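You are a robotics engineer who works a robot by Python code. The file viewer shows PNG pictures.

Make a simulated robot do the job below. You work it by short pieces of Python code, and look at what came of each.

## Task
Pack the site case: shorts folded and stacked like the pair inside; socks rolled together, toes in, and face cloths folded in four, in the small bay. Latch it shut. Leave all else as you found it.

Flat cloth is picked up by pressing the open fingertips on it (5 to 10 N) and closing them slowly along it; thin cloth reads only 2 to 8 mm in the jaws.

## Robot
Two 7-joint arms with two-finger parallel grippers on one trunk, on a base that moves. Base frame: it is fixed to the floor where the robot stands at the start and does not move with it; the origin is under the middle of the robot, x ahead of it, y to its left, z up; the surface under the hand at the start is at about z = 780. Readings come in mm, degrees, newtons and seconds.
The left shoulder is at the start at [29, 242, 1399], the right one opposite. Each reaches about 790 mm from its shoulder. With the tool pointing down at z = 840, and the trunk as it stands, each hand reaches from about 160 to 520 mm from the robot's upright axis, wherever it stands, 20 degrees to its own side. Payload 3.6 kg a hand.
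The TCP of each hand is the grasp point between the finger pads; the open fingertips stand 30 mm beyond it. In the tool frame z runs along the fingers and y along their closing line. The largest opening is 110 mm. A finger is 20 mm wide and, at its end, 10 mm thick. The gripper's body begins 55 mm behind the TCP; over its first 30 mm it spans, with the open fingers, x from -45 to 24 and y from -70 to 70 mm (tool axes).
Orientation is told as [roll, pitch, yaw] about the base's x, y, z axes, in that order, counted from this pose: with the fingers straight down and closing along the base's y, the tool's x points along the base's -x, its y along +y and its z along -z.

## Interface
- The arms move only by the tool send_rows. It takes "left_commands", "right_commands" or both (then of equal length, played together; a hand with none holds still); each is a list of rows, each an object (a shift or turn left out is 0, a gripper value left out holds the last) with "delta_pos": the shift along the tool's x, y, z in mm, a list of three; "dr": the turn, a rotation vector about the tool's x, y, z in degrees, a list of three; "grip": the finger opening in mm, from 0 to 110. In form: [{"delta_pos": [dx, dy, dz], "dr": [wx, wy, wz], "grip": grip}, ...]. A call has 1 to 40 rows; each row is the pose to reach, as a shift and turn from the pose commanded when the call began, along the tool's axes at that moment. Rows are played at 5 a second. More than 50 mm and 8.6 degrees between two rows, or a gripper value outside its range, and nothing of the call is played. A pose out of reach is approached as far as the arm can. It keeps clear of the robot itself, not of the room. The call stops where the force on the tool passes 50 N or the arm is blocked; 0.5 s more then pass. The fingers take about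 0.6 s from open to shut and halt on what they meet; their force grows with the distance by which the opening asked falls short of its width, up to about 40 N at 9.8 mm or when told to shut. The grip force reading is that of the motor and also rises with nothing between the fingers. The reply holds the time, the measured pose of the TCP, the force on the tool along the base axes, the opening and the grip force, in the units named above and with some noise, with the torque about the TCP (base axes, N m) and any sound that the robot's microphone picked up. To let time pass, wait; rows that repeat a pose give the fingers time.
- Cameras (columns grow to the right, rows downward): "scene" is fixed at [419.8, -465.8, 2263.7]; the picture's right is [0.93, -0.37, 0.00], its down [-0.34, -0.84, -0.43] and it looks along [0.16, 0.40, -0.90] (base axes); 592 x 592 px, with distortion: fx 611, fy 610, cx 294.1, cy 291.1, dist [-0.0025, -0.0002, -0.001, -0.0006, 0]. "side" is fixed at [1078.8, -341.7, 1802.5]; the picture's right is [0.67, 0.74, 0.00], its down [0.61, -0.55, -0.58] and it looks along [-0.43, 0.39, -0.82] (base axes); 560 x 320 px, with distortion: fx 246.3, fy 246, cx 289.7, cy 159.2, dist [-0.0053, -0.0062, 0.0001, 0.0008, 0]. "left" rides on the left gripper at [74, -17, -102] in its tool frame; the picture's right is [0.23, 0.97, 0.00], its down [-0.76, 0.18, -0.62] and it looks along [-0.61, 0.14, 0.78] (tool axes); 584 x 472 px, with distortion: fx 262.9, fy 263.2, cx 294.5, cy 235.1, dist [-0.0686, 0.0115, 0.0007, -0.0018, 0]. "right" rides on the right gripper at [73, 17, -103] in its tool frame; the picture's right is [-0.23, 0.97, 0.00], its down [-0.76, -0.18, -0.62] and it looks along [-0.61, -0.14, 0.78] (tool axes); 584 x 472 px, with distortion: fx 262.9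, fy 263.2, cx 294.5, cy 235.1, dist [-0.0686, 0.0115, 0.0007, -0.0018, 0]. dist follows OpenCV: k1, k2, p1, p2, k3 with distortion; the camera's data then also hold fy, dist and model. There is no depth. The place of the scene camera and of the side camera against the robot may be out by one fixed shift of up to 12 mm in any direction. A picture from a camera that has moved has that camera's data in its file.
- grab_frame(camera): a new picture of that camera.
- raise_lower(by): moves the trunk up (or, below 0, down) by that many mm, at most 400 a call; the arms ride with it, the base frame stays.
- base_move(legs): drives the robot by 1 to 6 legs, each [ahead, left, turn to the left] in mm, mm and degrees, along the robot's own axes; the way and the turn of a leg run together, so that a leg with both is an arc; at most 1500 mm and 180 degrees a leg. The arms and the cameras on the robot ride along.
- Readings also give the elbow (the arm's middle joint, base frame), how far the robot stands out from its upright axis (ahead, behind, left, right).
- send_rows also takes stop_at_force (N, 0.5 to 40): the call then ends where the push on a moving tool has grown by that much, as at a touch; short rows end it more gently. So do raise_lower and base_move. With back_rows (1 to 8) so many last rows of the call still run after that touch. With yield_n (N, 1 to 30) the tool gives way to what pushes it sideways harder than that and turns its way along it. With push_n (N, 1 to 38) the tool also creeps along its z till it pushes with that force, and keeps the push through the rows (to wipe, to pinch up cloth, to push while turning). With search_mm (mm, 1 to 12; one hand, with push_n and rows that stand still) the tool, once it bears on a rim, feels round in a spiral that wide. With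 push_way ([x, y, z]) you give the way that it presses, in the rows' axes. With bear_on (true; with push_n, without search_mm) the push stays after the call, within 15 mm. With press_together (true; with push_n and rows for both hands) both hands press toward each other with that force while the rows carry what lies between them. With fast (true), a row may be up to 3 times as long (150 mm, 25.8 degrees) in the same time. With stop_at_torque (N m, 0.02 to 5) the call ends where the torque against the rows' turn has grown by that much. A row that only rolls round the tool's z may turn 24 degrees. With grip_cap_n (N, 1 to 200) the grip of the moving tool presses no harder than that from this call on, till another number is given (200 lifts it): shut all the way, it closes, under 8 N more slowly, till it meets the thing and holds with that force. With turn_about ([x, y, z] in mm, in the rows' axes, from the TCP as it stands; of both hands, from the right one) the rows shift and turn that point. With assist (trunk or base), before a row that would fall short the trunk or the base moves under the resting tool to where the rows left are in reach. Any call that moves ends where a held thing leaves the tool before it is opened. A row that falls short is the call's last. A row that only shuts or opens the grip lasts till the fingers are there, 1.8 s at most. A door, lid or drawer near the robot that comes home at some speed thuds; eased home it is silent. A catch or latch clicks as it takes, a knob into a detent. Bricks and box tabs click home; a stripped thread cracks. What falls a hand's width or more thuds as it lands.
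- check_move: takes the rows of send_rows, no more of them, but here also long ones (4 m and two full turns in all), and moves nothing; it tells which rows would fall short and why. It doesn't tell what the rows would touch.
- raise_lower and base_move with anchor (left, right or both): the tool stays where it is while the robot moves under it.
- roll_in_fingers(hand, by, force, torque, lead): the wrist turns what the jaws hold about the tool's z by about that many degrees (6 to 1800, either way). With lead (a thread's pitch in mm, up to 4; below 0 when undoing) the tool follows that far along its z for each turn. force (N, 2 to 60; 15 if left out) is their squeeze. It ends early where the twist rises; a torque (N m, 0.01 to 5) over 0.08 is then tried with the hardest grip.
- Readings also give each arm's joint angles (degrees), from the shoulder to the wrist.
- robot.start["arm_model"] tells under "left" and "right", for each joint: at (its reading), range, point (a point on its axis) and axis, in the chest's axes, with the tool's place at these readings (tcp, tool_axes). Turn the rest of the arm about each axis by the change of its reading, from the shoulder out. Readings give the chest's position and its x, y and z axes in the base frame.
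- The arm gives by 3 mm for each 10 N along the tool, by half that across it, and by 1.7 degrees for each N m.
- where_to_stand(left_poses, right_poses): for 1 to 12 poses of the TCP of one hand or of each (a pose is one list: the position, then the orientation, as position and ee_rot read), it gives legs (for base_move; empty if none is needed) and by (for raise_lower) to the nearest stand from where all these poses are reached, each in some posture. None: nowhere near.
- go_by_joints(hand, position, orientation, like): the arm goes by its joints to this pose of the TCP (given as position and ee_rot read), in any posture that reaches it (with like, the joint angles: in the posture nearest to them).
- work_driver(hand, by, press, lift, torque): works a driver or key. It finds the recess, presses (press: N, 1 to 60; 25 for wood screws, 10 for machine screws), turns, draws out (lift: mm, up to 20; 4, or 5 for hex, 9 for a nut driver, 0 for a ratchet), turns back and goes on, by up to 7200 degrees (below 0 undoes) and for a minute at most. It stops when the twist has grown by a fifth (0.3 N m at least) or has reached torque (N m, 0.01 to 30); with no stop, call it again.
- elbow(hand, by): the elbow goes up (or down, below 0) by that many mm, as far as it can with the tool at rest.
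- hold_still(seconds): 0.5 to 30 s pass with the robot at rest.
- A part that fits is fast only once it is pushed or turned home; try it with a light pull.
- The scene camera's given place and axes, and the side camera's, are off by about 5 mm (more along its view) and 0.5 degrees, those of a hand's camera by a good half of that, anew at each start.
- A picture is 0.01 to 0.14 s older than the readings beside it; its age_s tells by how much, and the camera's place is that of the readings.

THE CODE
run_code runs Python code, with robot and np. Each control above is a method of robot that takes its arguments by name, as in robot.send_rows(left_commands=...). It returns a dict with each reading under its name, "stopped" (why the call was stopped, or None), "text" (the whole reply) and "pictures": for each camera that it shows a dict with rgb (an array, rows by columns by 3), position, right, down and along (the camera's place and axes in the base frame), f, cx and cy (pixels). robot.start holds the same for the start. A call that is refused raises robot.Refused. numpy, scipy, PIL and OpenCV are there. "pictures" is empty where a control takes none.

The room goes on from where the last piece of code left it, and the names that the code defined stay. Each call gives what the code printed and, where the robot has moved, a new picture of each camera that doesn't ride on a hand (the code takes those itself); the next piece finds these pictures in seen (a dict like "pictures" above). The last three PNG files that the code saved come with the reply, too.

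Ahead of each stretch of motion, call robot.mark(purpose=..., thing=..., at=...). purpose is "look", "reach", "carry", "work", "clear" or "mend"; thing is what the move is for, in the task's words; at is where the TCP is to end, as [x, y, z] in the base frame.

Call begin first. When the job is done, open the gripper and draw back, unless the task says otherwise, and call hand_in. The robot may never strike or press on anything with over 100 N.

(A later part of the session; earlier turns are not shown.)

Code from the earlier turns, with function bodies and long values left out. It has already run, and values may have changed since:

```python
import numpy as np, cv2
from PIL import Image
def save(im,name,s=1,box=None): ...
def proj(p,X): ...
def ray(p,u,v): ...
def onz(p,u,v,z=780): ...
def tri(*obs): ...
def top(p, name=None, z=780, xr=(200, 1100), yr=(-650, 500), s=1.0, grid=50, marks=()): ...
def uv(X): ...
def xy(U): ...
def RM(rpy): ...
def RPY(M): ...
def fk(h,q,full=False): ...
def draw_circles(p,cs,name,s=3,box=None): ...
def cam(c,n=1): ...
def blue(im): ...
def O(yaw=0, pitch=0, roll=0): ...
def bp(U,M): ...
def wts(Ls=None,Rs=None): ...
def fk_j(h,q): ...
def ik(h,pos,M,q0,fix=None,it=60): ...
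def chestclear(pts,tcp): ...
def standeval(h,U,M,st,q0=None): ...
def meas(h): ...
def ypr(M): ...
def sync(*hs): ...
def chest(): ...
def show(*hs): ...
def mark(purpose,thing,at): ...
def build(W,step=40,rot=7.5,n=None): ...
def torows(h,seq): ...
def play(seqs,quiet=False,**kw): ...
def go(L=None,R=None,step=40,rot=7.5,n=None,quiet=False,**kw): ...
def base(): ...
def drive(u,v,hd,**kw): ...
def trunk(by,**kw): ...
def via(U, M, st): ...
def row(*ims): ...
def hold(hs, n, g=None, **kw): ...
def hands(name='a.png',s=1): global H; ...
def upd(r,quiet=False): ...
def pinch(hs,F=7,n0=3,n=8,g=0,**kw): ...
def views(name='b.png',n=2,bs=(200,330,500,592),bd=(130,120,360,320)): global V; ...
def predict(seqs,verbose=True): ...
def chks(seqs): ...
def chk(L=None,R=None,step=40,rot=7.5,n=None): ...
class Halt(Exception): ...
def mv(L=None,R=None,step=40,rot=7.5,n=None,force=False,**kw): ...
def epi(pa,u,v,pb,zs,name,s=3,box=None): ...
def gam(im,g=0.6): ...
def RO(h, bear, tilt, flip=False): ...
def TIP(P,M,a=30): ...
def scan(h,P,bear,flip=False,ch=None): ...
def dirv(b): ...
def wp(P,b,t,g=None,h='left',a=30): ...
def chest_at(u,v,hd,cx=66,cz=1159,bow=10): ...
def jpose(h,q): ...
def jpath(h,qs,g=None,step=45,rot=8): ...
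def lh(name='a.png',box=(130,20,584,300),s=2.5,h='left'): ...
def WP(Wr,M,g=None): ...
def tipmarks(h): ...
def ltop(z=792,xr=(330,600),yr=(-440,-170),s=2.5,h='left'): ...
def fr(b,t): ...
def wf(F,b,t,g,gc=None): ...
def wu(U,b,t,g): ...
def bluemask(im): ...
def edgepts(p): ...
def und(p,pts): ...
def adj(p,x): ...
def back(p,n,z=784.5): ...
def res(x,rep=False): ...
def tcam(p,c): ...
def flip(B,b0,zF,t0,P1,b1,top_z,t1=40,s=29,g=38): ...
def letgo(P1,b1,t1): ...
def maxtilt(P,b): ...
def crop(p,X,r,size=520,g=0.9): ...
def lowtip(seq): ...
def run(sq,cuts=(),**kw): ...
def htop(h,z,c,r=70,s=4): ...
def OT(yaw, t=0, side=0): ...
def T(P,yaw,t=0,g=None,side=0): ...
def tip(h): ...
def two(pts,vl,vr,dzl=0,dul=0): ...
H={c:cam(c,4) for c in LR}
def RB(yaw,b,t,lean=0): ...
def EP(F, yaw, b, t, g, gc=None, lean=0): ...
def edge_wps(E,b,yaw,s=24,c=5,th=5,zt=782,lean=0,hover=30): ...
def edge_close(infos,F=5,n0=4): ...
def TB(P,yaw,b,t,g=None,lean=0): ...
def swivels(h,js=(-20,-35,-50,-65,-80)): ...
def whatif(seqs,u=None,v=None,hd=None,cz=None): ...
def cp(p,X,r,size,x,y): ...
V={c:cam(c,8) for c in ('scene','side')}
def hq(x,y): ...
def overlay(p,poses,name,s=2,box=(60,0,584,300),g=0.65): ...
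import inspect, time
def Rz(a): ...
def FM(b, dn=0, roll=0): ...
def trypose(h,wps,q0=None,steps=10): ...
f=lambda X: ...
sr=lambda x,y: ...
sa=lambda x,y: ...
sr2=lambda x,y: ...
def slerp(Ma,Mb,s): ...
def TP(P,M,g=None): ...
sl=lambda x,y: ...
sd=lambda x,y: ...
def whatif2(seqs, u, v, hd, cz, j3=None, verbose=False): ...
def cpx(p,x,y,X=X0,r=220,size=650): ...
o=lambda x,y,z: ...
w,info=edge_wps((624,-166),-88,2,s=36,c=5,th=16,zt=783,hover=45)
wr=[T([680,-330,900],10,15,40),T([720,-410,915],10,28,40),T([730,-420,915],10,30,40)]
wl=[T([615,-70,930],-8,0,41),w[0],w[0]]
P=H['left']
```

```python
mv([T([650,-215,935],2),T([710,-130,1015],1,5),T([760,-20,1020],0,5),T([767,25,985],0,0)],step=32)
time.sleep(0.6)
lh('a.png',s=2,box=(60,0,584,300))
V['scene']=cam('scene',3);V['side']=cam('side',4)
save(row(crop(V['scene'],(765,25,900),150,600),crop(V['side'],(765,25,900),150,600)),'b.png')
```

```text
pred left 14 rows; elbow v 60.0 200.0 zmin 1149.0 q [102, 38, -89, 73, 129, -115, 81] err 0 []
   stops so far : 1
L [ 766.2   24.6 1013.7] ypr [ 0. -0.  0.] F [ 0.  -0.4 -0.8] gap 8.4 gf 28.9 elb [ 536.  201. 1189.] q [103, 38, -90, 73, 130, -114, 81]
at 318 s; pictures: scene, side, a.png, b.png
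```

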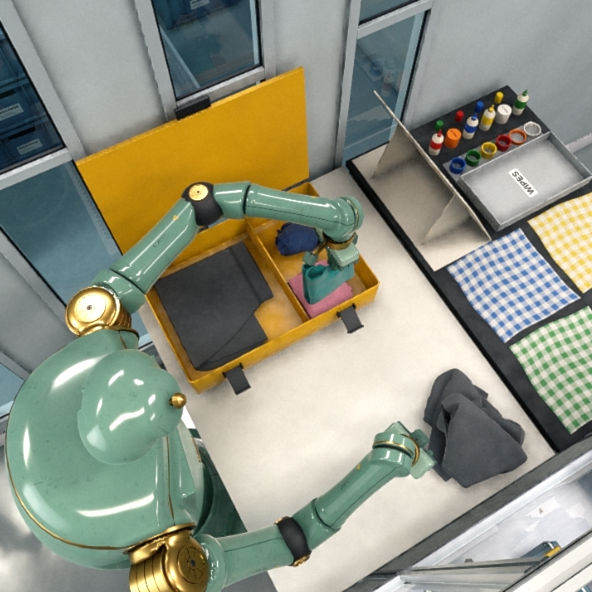

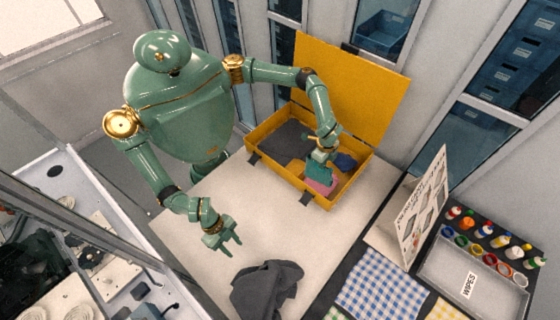

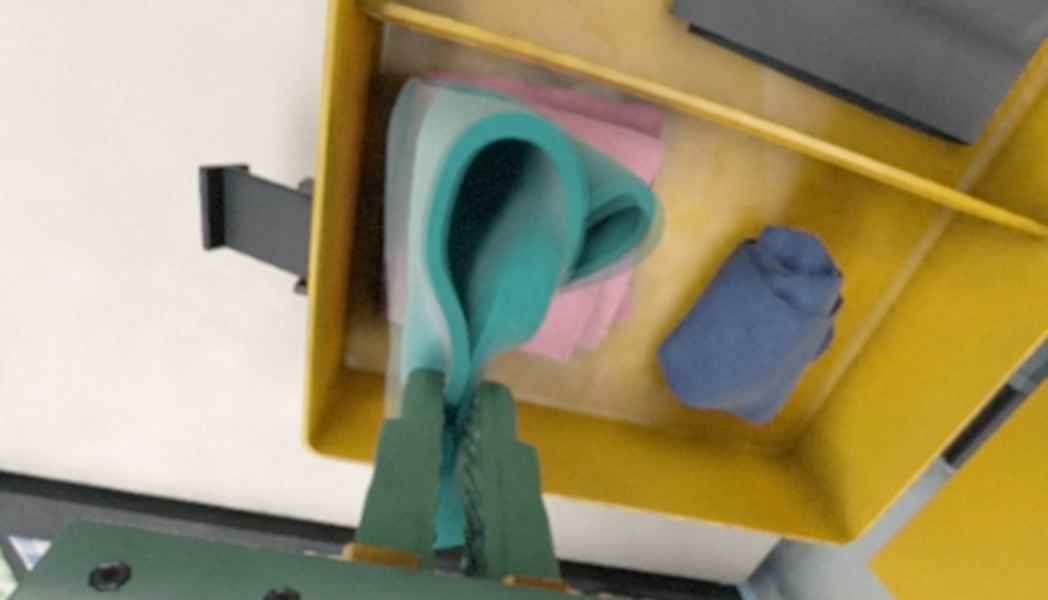

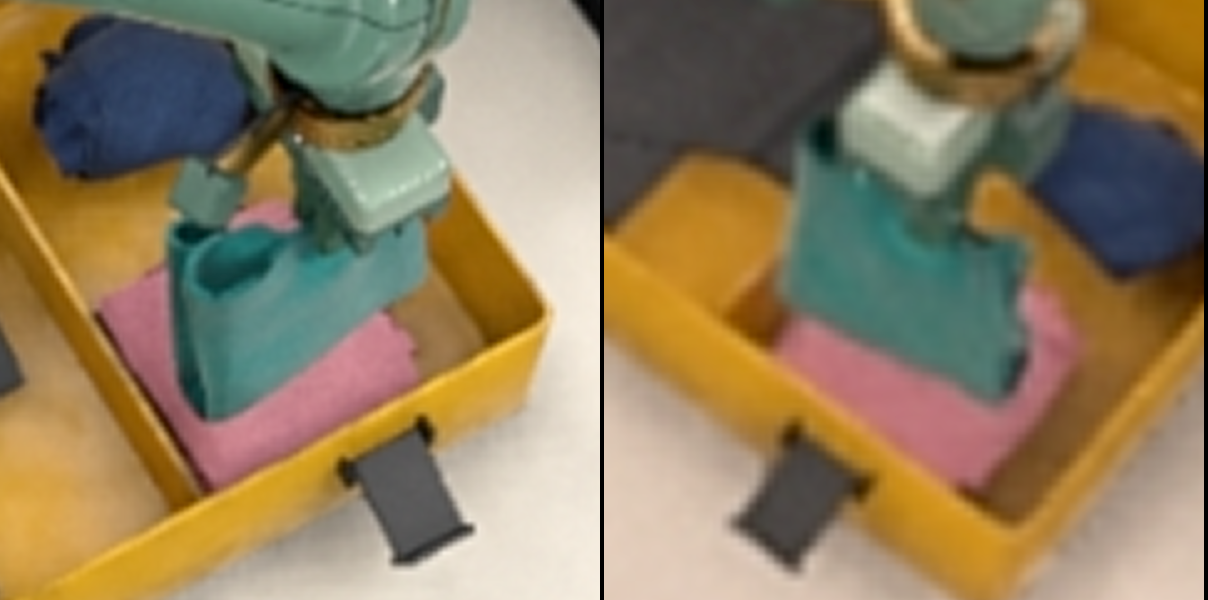

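```python
V['scene']=cam('scene',3);V['side']=cam('side',4)
X0=(765,25,900)
save(row(crop(V['scene'],X0,150,600),crop(V['side'],X0,150,600)),'b.png')
print(tri(cp(V['scene'],X0,150,600,207,418),cp(V['side'],X0,150,600,785-604,298)))
print(tri(cp(V['scene'],X0,150,600,385,312),cp(V['side'],X0,150,600,1003-604,400)))
H['left']=cam('left',1)
save(top(H['left'],z=800,xr=(670,880),yr=(-40,300),s=2.4,grid=20),'c.png')
```

```text
(array([701.60730186,   9.02635651, 859.19634785]), [array([0., 0.]), array([ 0., -0.])])
(array([819.0957848 ,  30.27570978, 845.93825463]), [array([-0.7, -3.5]), array([-1.6,  1.3])])
at 318 s; pictures: b.png, c.png
```

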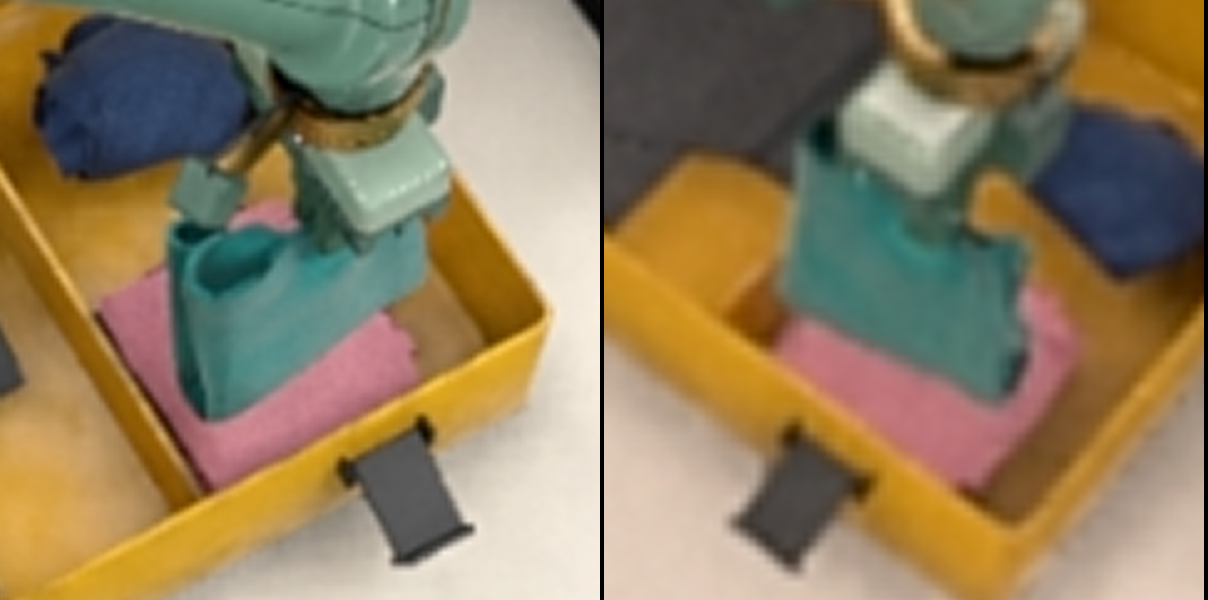

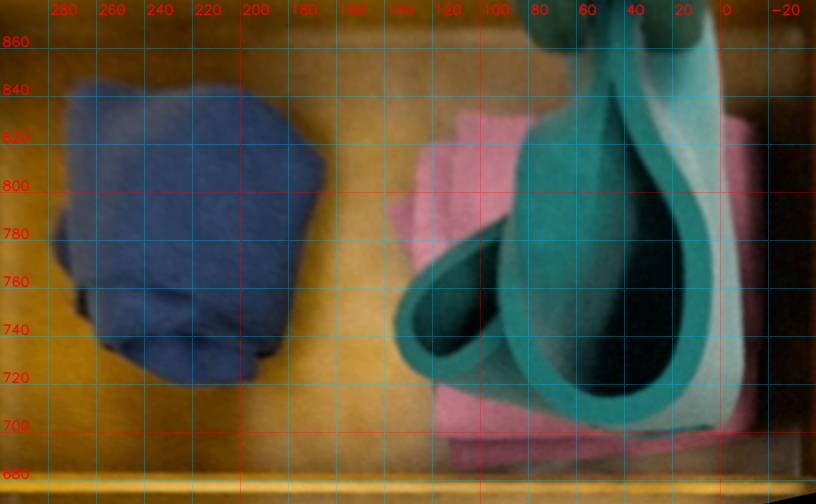

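```python
mark('carry','teal face cloth',[766,104,852])
mv([T([767,2,945],-3),T([767,12,922],-3),T([767,50,903],-2),T([766,86,866],-1)],step=18)
lh('a.png',s=2,box=(60,0,584,300))
V['scene']=cam('scene',2);V['side']=cam('side',3)
save(row(crop(V['scene'],(765,50,840),150,600),crop(V['side'],(765,50,840),150,600)),'b.png')
```

```text
pred left 11 rows; elbow v 186.0 230.0 zmin 1127.0 q [88, 44, -88, 72, 115, -99, 65] err 0 []
   stops so far : 1
L [765.4  85.9 894.9] ypr [-1. -0.  0.] F [ 0.  -0.4 -0.7] gap 8.4 gf 28.7 elb [ 517.  229. 1126.] q [88, 44, -88, 72, 115, -99, 66]
at 321 s; pictures: scene, side, a.png, b.png
```

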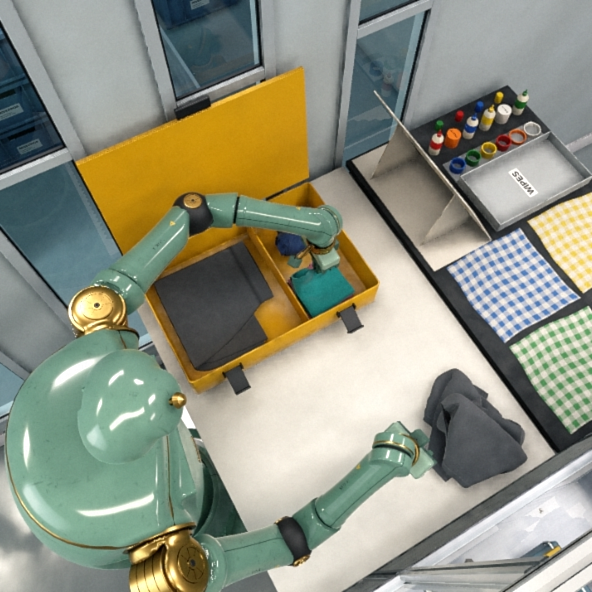

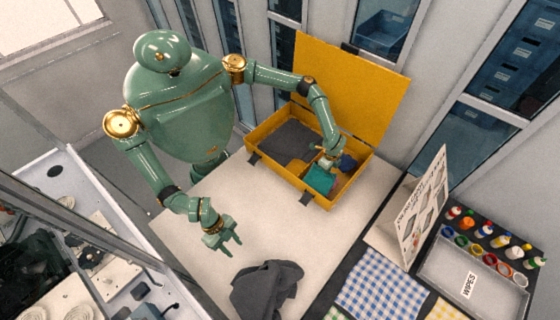

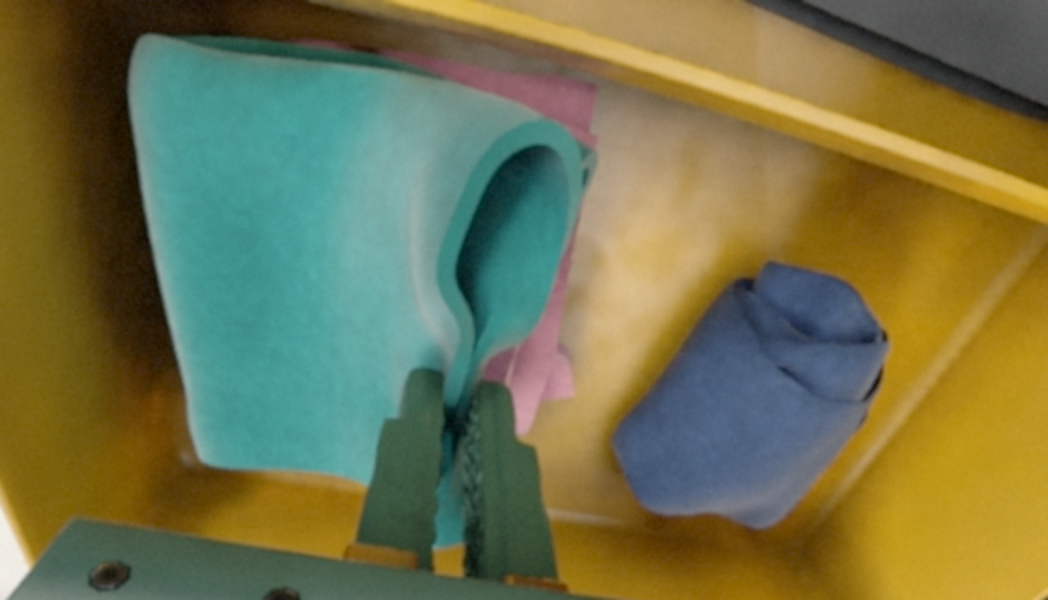

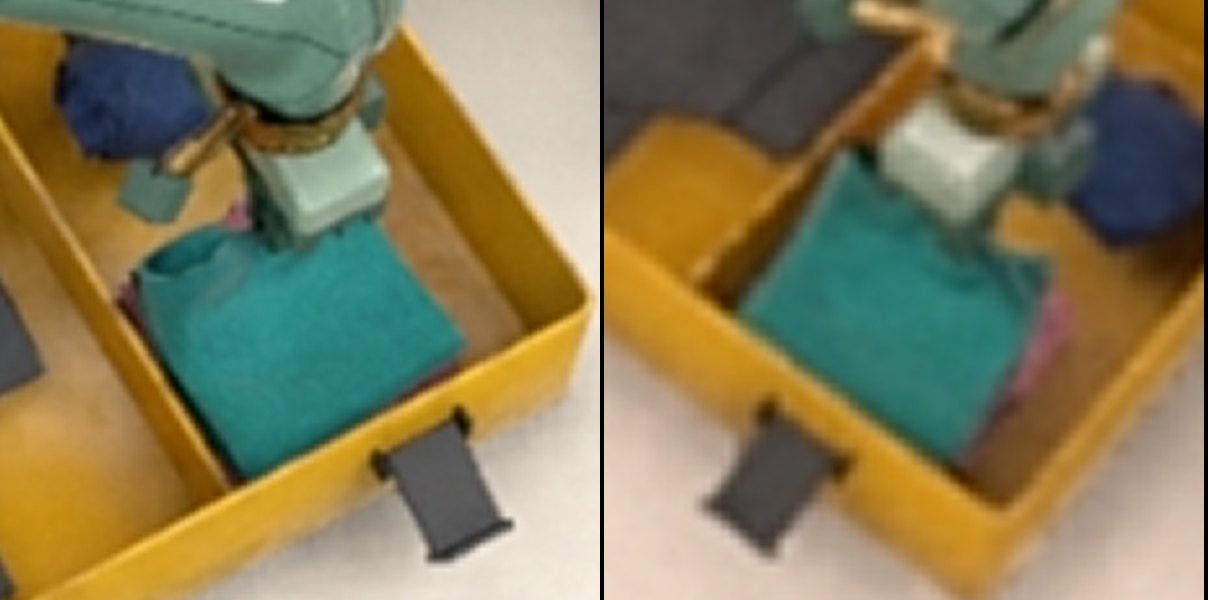

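```python
mv([T([766,97,845],-1),T([766,99,824],-1)],step=14)
mark('clear','teal face cloth',[755,80,930])
mv([T([766,105,825],-1,0,32),T([766,112,852],-1,0,42),T([755,85,905],-1,0,44)],step=30,n=[2,0,0])
lh('a.png',s=2,box=(60,0,584,300))
save(top(H['left'],z=815,xr=(670,880),yr=(-40,200),s=3,grid=20),'c.png')
V['scene']=cam('scene',2);V['side']=cam('side',3)
save(row(crop(V['scene'],(765,50,840),150,600),crop(V['side'],(765,50,840),150,600)),'b.png')
```

```text
pred left 4 rows; elbow v 228.0 232.0 zmin 1107.0 q [84, 44, -87, 68, 110, -94, 60] err 0 []
   stops so far : 1
L [765.2  99.2 854.1] ypr [-1. -0.  0.] F [0.1 0.5 2.2] gap 8.4 gf 29.2 elb [ 514.  229. 1107.] q [83, 44, -87, 68, 111, -94, 60]
  pred left 6 rows; elbow v 229.0 244.0 zmin 1106.0 q [92, 47, -88, 77, 119, -105, 71] err 0 []
   stops so far : 1
L [754.3  84.5 933.7] ypr [-1. -0.  0.] F [-0.1 -0.4 -0.4] gap 45.2 gf 0.1 elb [ 511.  242. 1143.] q [92, 47, -87, 78, 118, -105, 71]
at 323 s; pictures: scene, side, a.png, c.png, b.png
```

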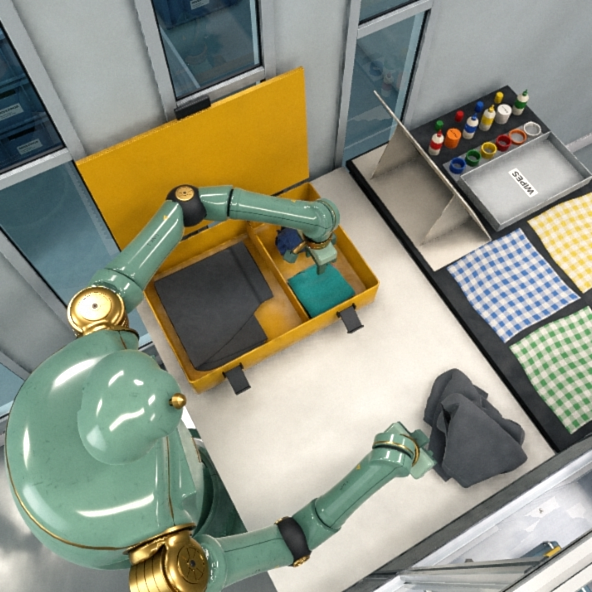

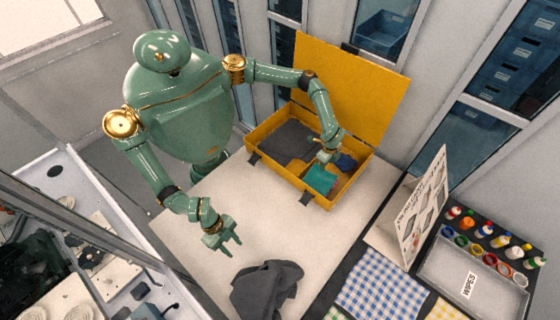

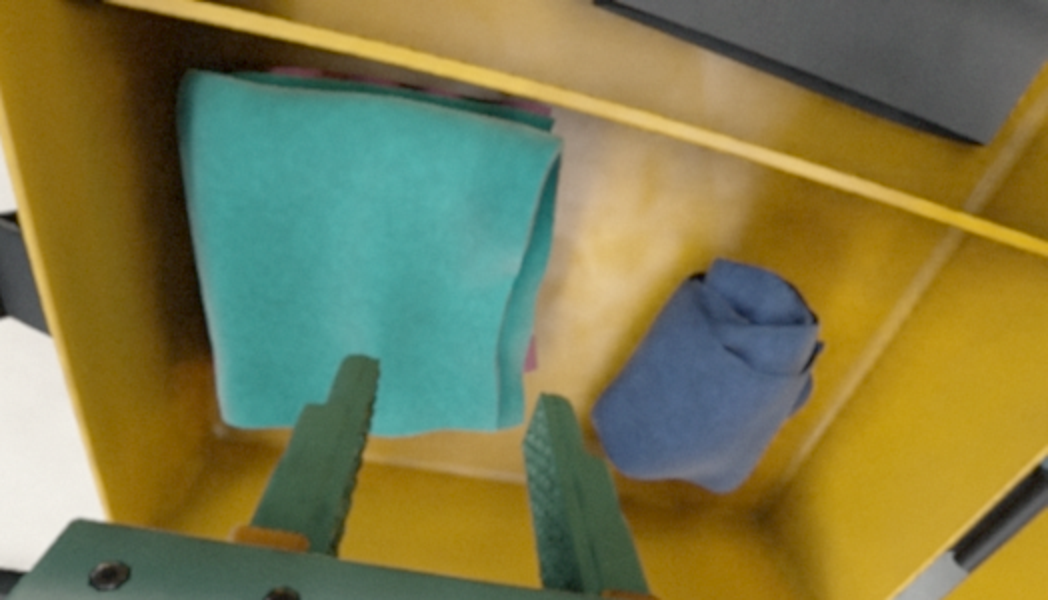

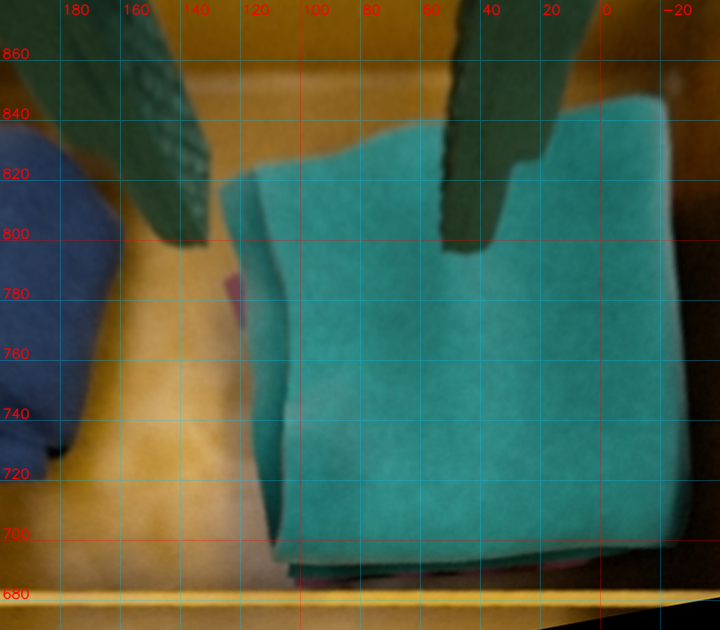

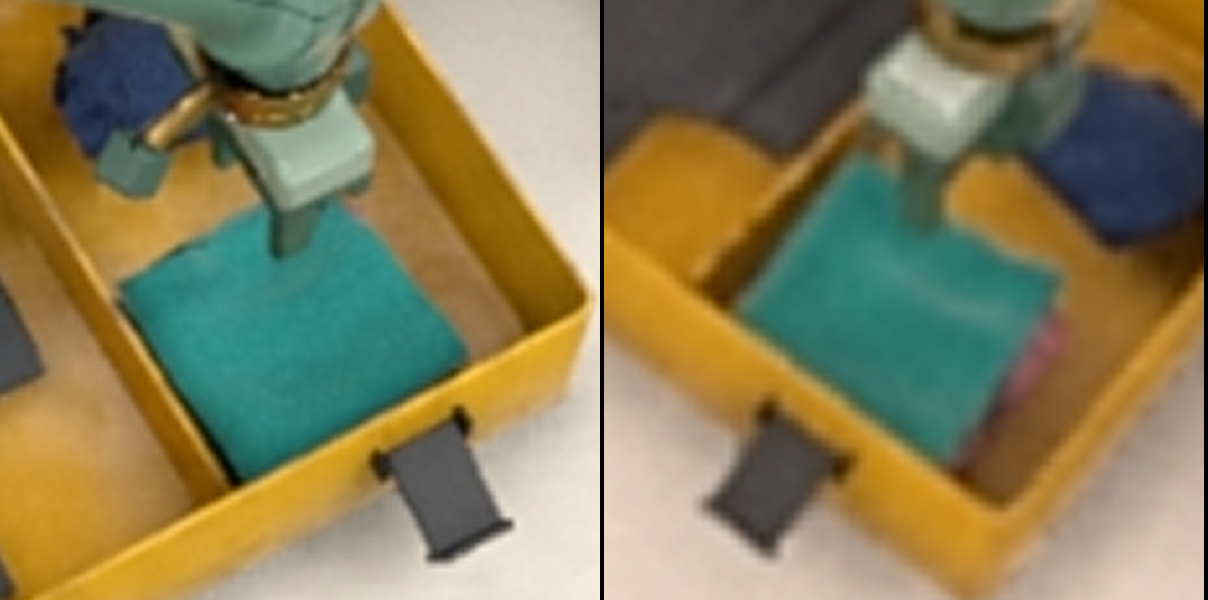

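```python
V['scene']=cam('scene',8);V['side']=cam('side',10);H['right']=cam('right',4)
def enh(im,lo=20,hi=150):
    a=np.asarray(im).astype(float); return np.clip((a-lo)/(hi-lo),0,1).__pow__(0.9).__mul__(255).astype(np.uint8)
a=Image.fromarray(enh(V['scene']['rgb'],25,140)).crop((410,355,540,500)).resize((130*5,145*5),Image.BICUBIC)
b=Image.fromarray(enh(V['side']['rgb'],25,140)).crop((220,250,315,320)).resize((95*8,70*8),Image.BICUBIC)
save(row(np.array(a),np.array(b)),'a.png')
save(enh(H['right']['rgb'],20,170),'b.png',4,(150,70,410,270))
save(enh(V['scene']['rgb'],25,140),'c.png',6,(135,225,295,390))
```

```text
at 323 s; pictures: a.png, b.png, c.png
```

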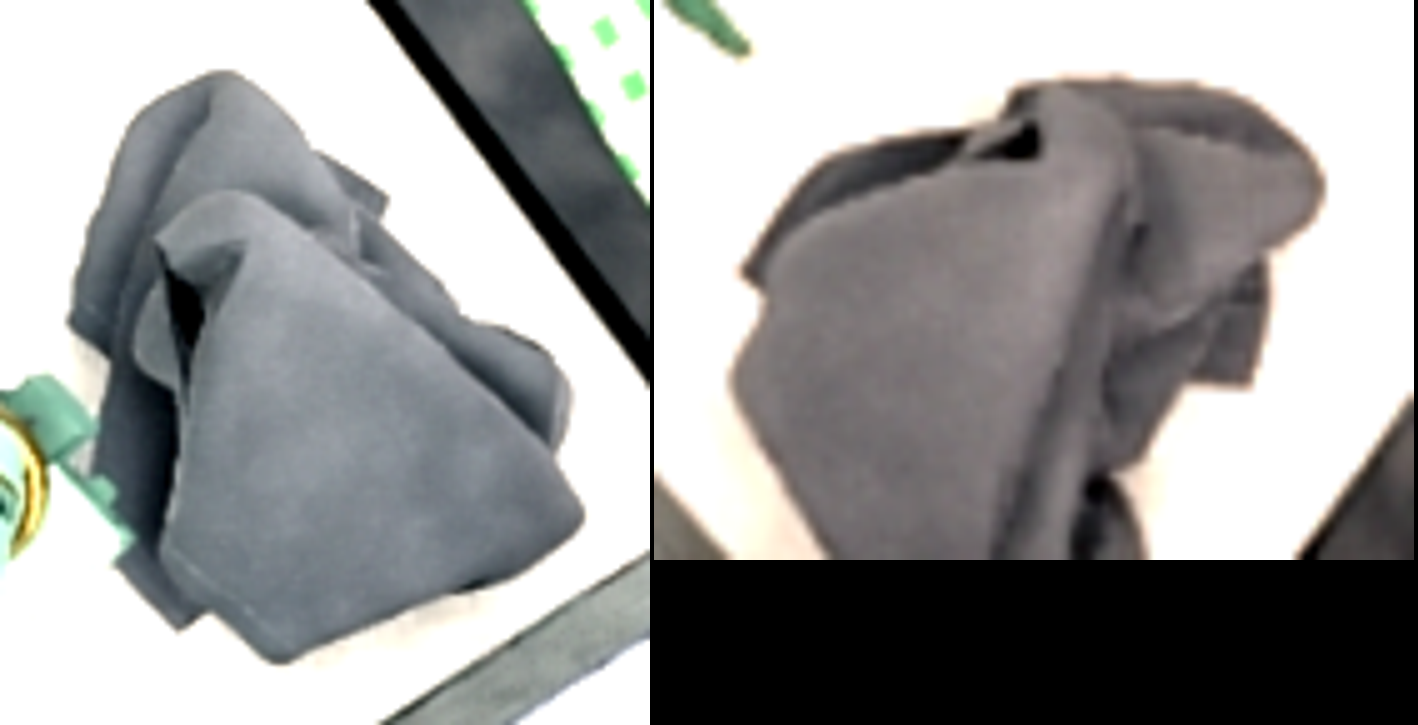

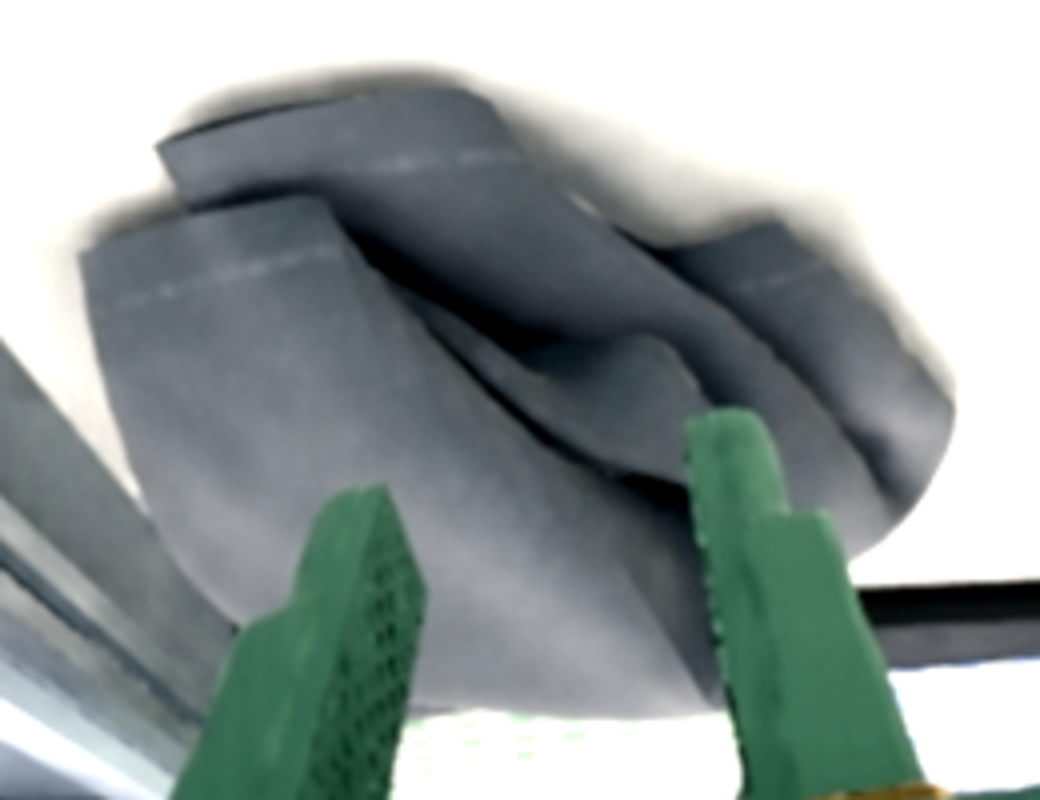

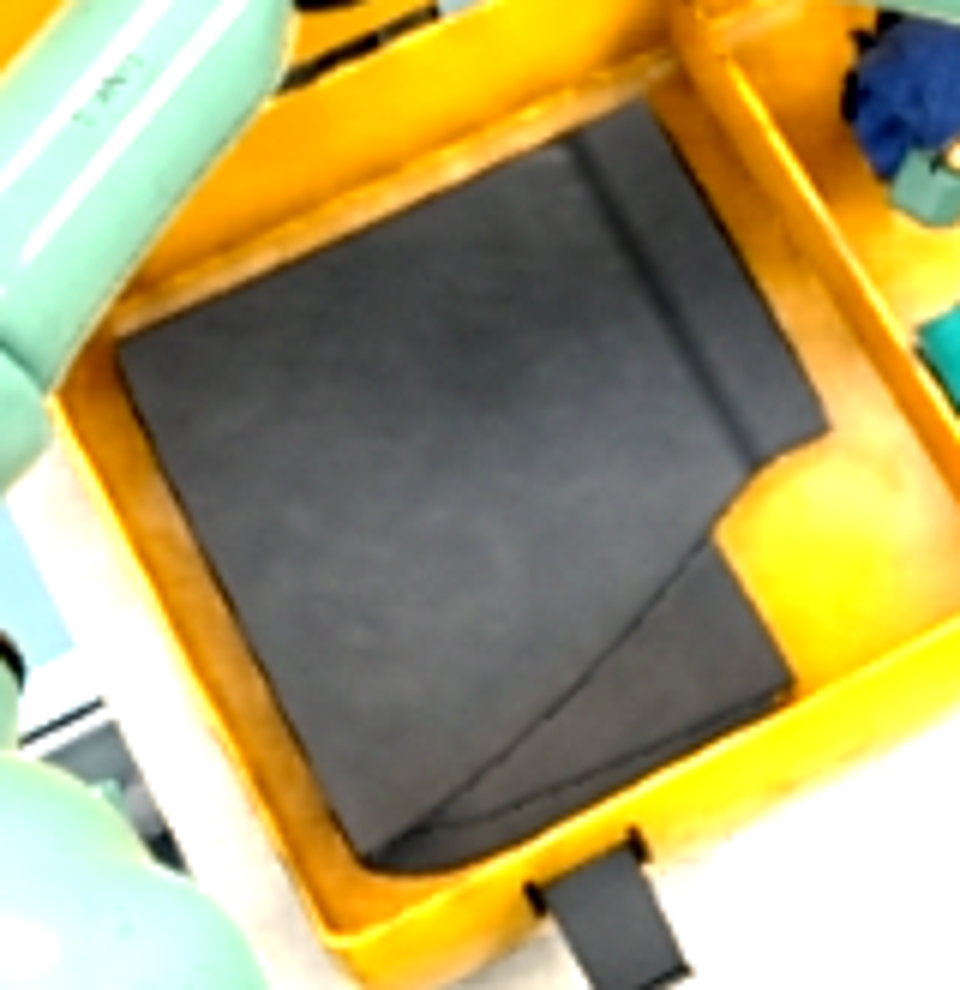

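```python
pics=[]
def walk(name,o,d=0):
    if isinstance(o,dict):
        if 'rgb' in o: pics.append((name,o)); return
        if d<2:
            for k,v in list(o.items()): walk(name+'.'+str(k),v,d+1)
    elif isinstance(o,(list,tuple)) and d<2 and len(o)<20:
        for k,v in enumerate(o): walk(name+'.'+str(k),v,d+1)
for k,v in list(globals().items()):
    if not k.startswith('_') and k not in('pics',): walk(k,v)
seen_=set(); ims=[]
for n,p in pics:
    if p['rgb'].shape[1]==584 and id(p['rgb']) not in seen_:
        seen_.add(id(p['rgb'])); print(len(ims),n,np.round(p['position'])); ims.append(p)
t=[np.array(Image.fromarray(gam(p['rgb'],0.7)).resize((292,236))) for p in ims]
while len(t)%5: t.append(np.zeros_like(t[0]))
save(np.vstack([np.hstack(t[i:i+5]) for i in range(0,len(t),5)]),'a.png')
```

```text
0 P [ 550. -157.  971.]
1 lf [ 273.  -15. 1153.]
2 rt [ 282. -300. 1111.]
3 C0.left [ 269.  -50. 1153.]
4 C0.right [ 241. -334. 1111.]
5 ST.pictures.right [ 282. -300. 1111.]
6 ST.pictures.left [ 273.  -15. 1153.]
7 H1.left [ 341. -278. 1232.]
8 H1.right [ 562. -490. 1232.]
9 H2.left [ 341. -278.  993.]
10 H2.right [ 562. -488.  993.]
11 H.left [ 680.   69. 1037.]
12 H.right [ 597. -414.  990.]
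13 HL0 [ 682. -145. 1092.]
14 HL [849. -37. 935.]
15 P2 [ 517. -308. 1006.]
at 323 s; pictures: a.png
```

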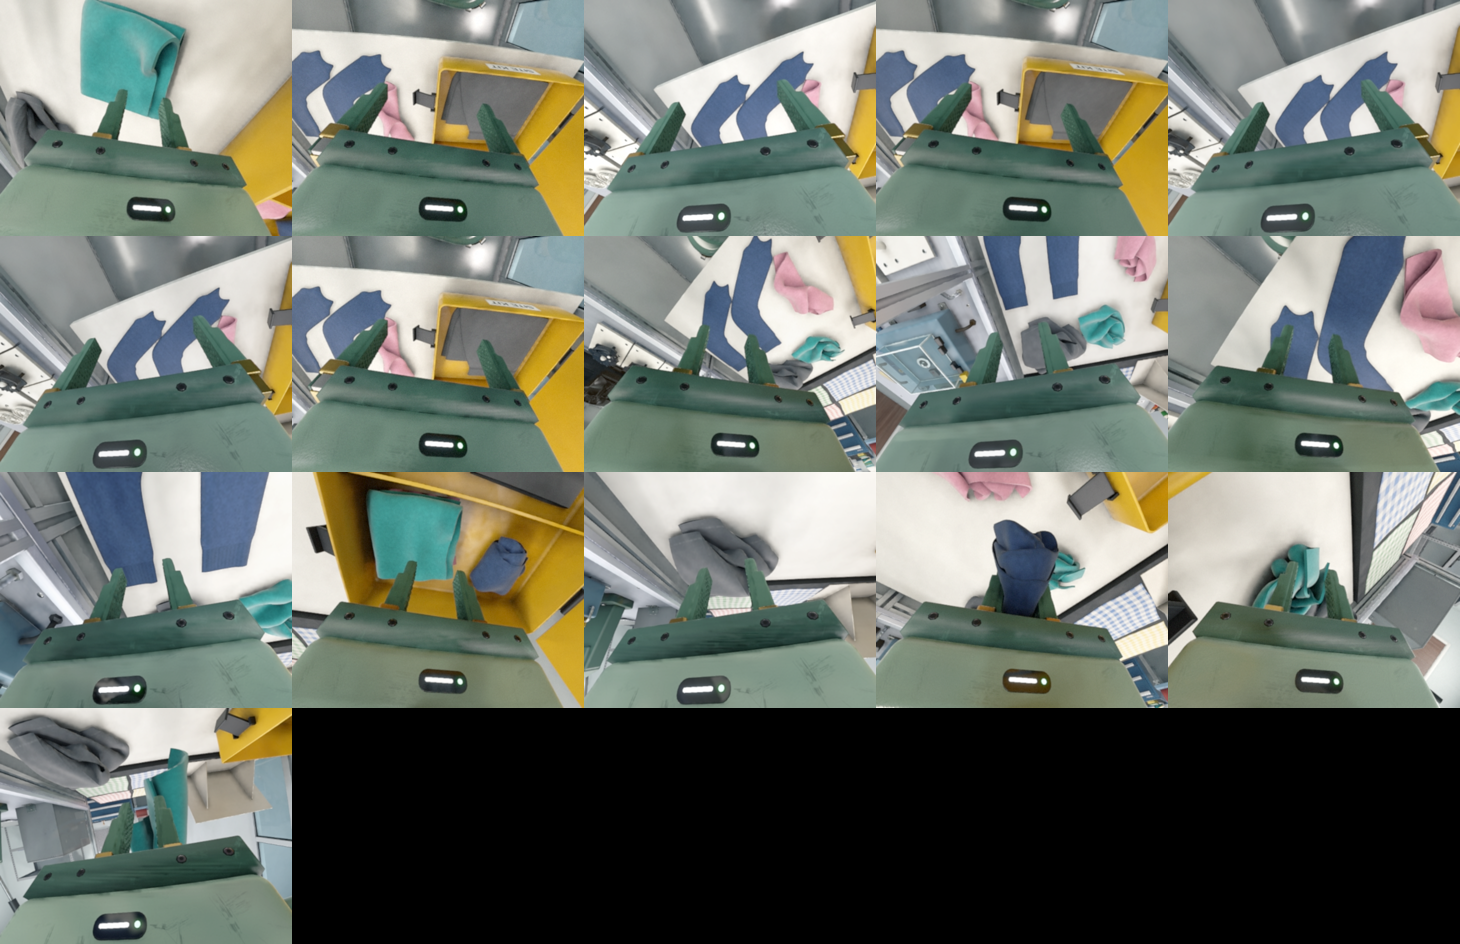

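```python
save(enh(ims[3]['rgb'],40,150),'a.png',4,(290,110,530,270))
save(enh(ims[15]['rgb'],20,170),'b.png',4,(0,0,280,180))
p=dict(V['scene']); p['rgb']=enh(V['scene']['rgb'],25,130)
q=dict(V['side']); q['rgb']=enh(V['side']['rgb'],25,130)
save(row(top(p,z=795,xr=(340,690),yr=(-50,320),s=2,grid=50),top(q,z=795,xr=(340,690),yr=(-50,320),s=2,grid=50)),'c.png')
```

```text
at 323 s; pictures: a.png, b.png, c.png
```

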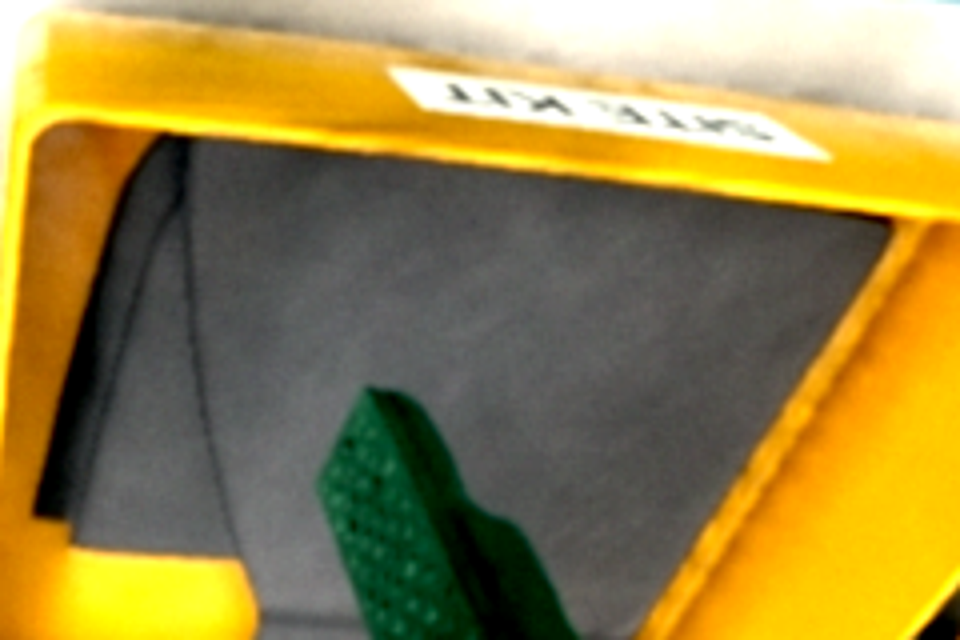

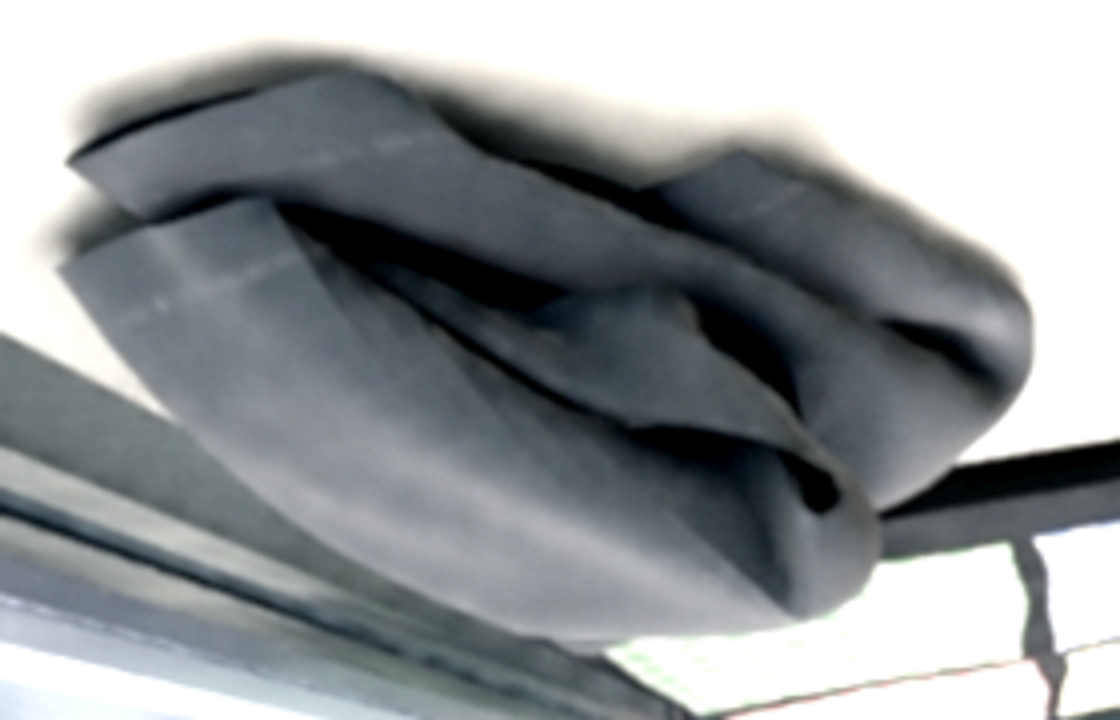

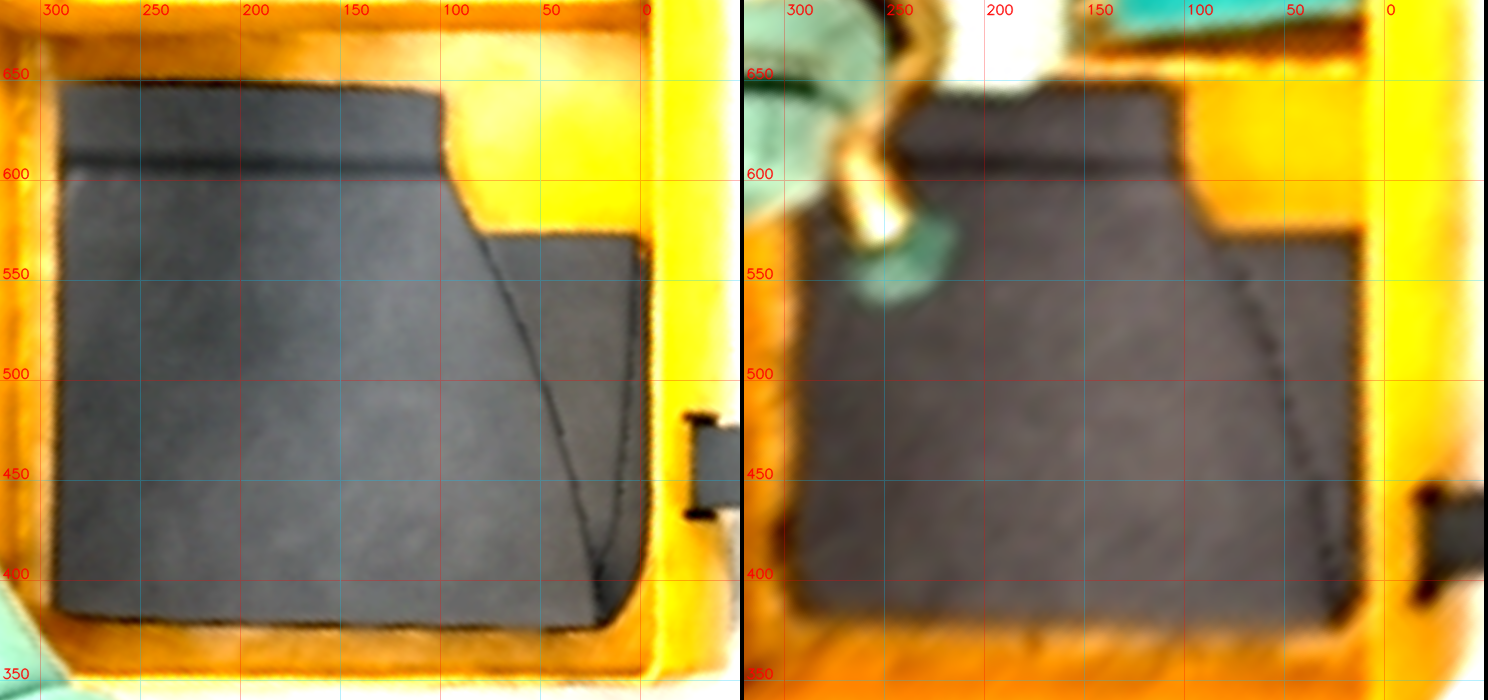

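```python
S=V['scene'];D=V['side'];Rr_=H['right'];Rq=ims[15]
sa=lambda x,y:(S,410+x/5-0.5,355+y/5-0.5)
sd=lambda x,y:(D,220+(x-654)/8-0.5,250+y/8-0.5)
sr=lambda x,y:(Rr_,150+x/4-0.5,70+y/4-0.5)
sq_=lambda x,y:(Rq,x/4-0.5,y/4-0.5)
def pr(n,*o):
    t=tri(*o); print(n,t[0].round(),np.round(t[1],1).tolist()); return t[0]
pr('W1',sa(388,200),sd(1253,386)); pr('W1side',sa(315,150),sd(1265,255)); pr('W1waist',sa(378,217),sd(1195,384))
pr('hemA',sa(277,662),sr(80,252),sq_(60,268)); pr('hemA2',sa(162,556),sr(322,197),sq_(272,199))
pr('hemB',sa(178,630),sr(157,147),sq_(68,162)); pr('hemB2',sr(470,93),sq_(360,72))
pr('hemC',sa(68,322),sr(780,222),sq_(745,150))
pr('peak',sa(245,238),sd(1040,165)); pr('pointy',sa(155,238),sd(1035,118)); pr('ridge',sa(225,192),sd(1105,130))
pr('lobe',sa(222,72),sd(1322,190))
p=dict(S); p['rgb']=enh(S['rgb'],25,140)
save(top(p,z=800,xr=(720,1050),yr=(-610,-260),s=2.6,grid=50),'c.png')
save(enh(D['rgb'],25,130),'b.png',14,(265,255,310,320))
save(enh(S['rgb'],25,130),'a.png',14,(450,365,530,450))
```

```text
W1 [ 979. -393.  782.] [[-0.3, -0.5], [-0.2, 0.4]]
W1side [ 950. -354.  813.] [[-1.0, -1.7], [-0.8, 1.0]]
W1waist [ 960. -405.  805.] [[1.1, 1.6], [0.8, -1.1]]
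hemA [ 799. -546.  788.] [[0.2, -0.5], [0.8, 0.1], [-2.3, -0.6]]
hemA2 [ 780. -478.  794.] [[0.2, -1.7], [-0.6, -0.5], [-4.0, -1.3]]
hemB [ 766. -512.  789.] [[0.2, -0.3], [0.8, -0.4], [-1.5, 0.0]]
hemB2 [ 765. -440.  781.] [[0.1, 0.2], [-0.2, -0.1]]
hemC [ 806. -365.  784.] [[-0.2, -0.8], [-0.1, -0.4], [-1.5, -0.1]]
peak [ 862. -392.  901.] [[1.3, 2.0], [1.0, -1.3]]
pointy [ 839. -371.  863.] [[2.2, 3.4], [1.7, -2.1]]
ridge [ 871. -365.  888.] [[0.4, 0.7], [0.4, -0.4]]
lobe [ 950. -301.  772.] [[0.6, 1.0], [0.5, -0.6]]
at 323 s; pictures: c.png, b.png, a.png
```

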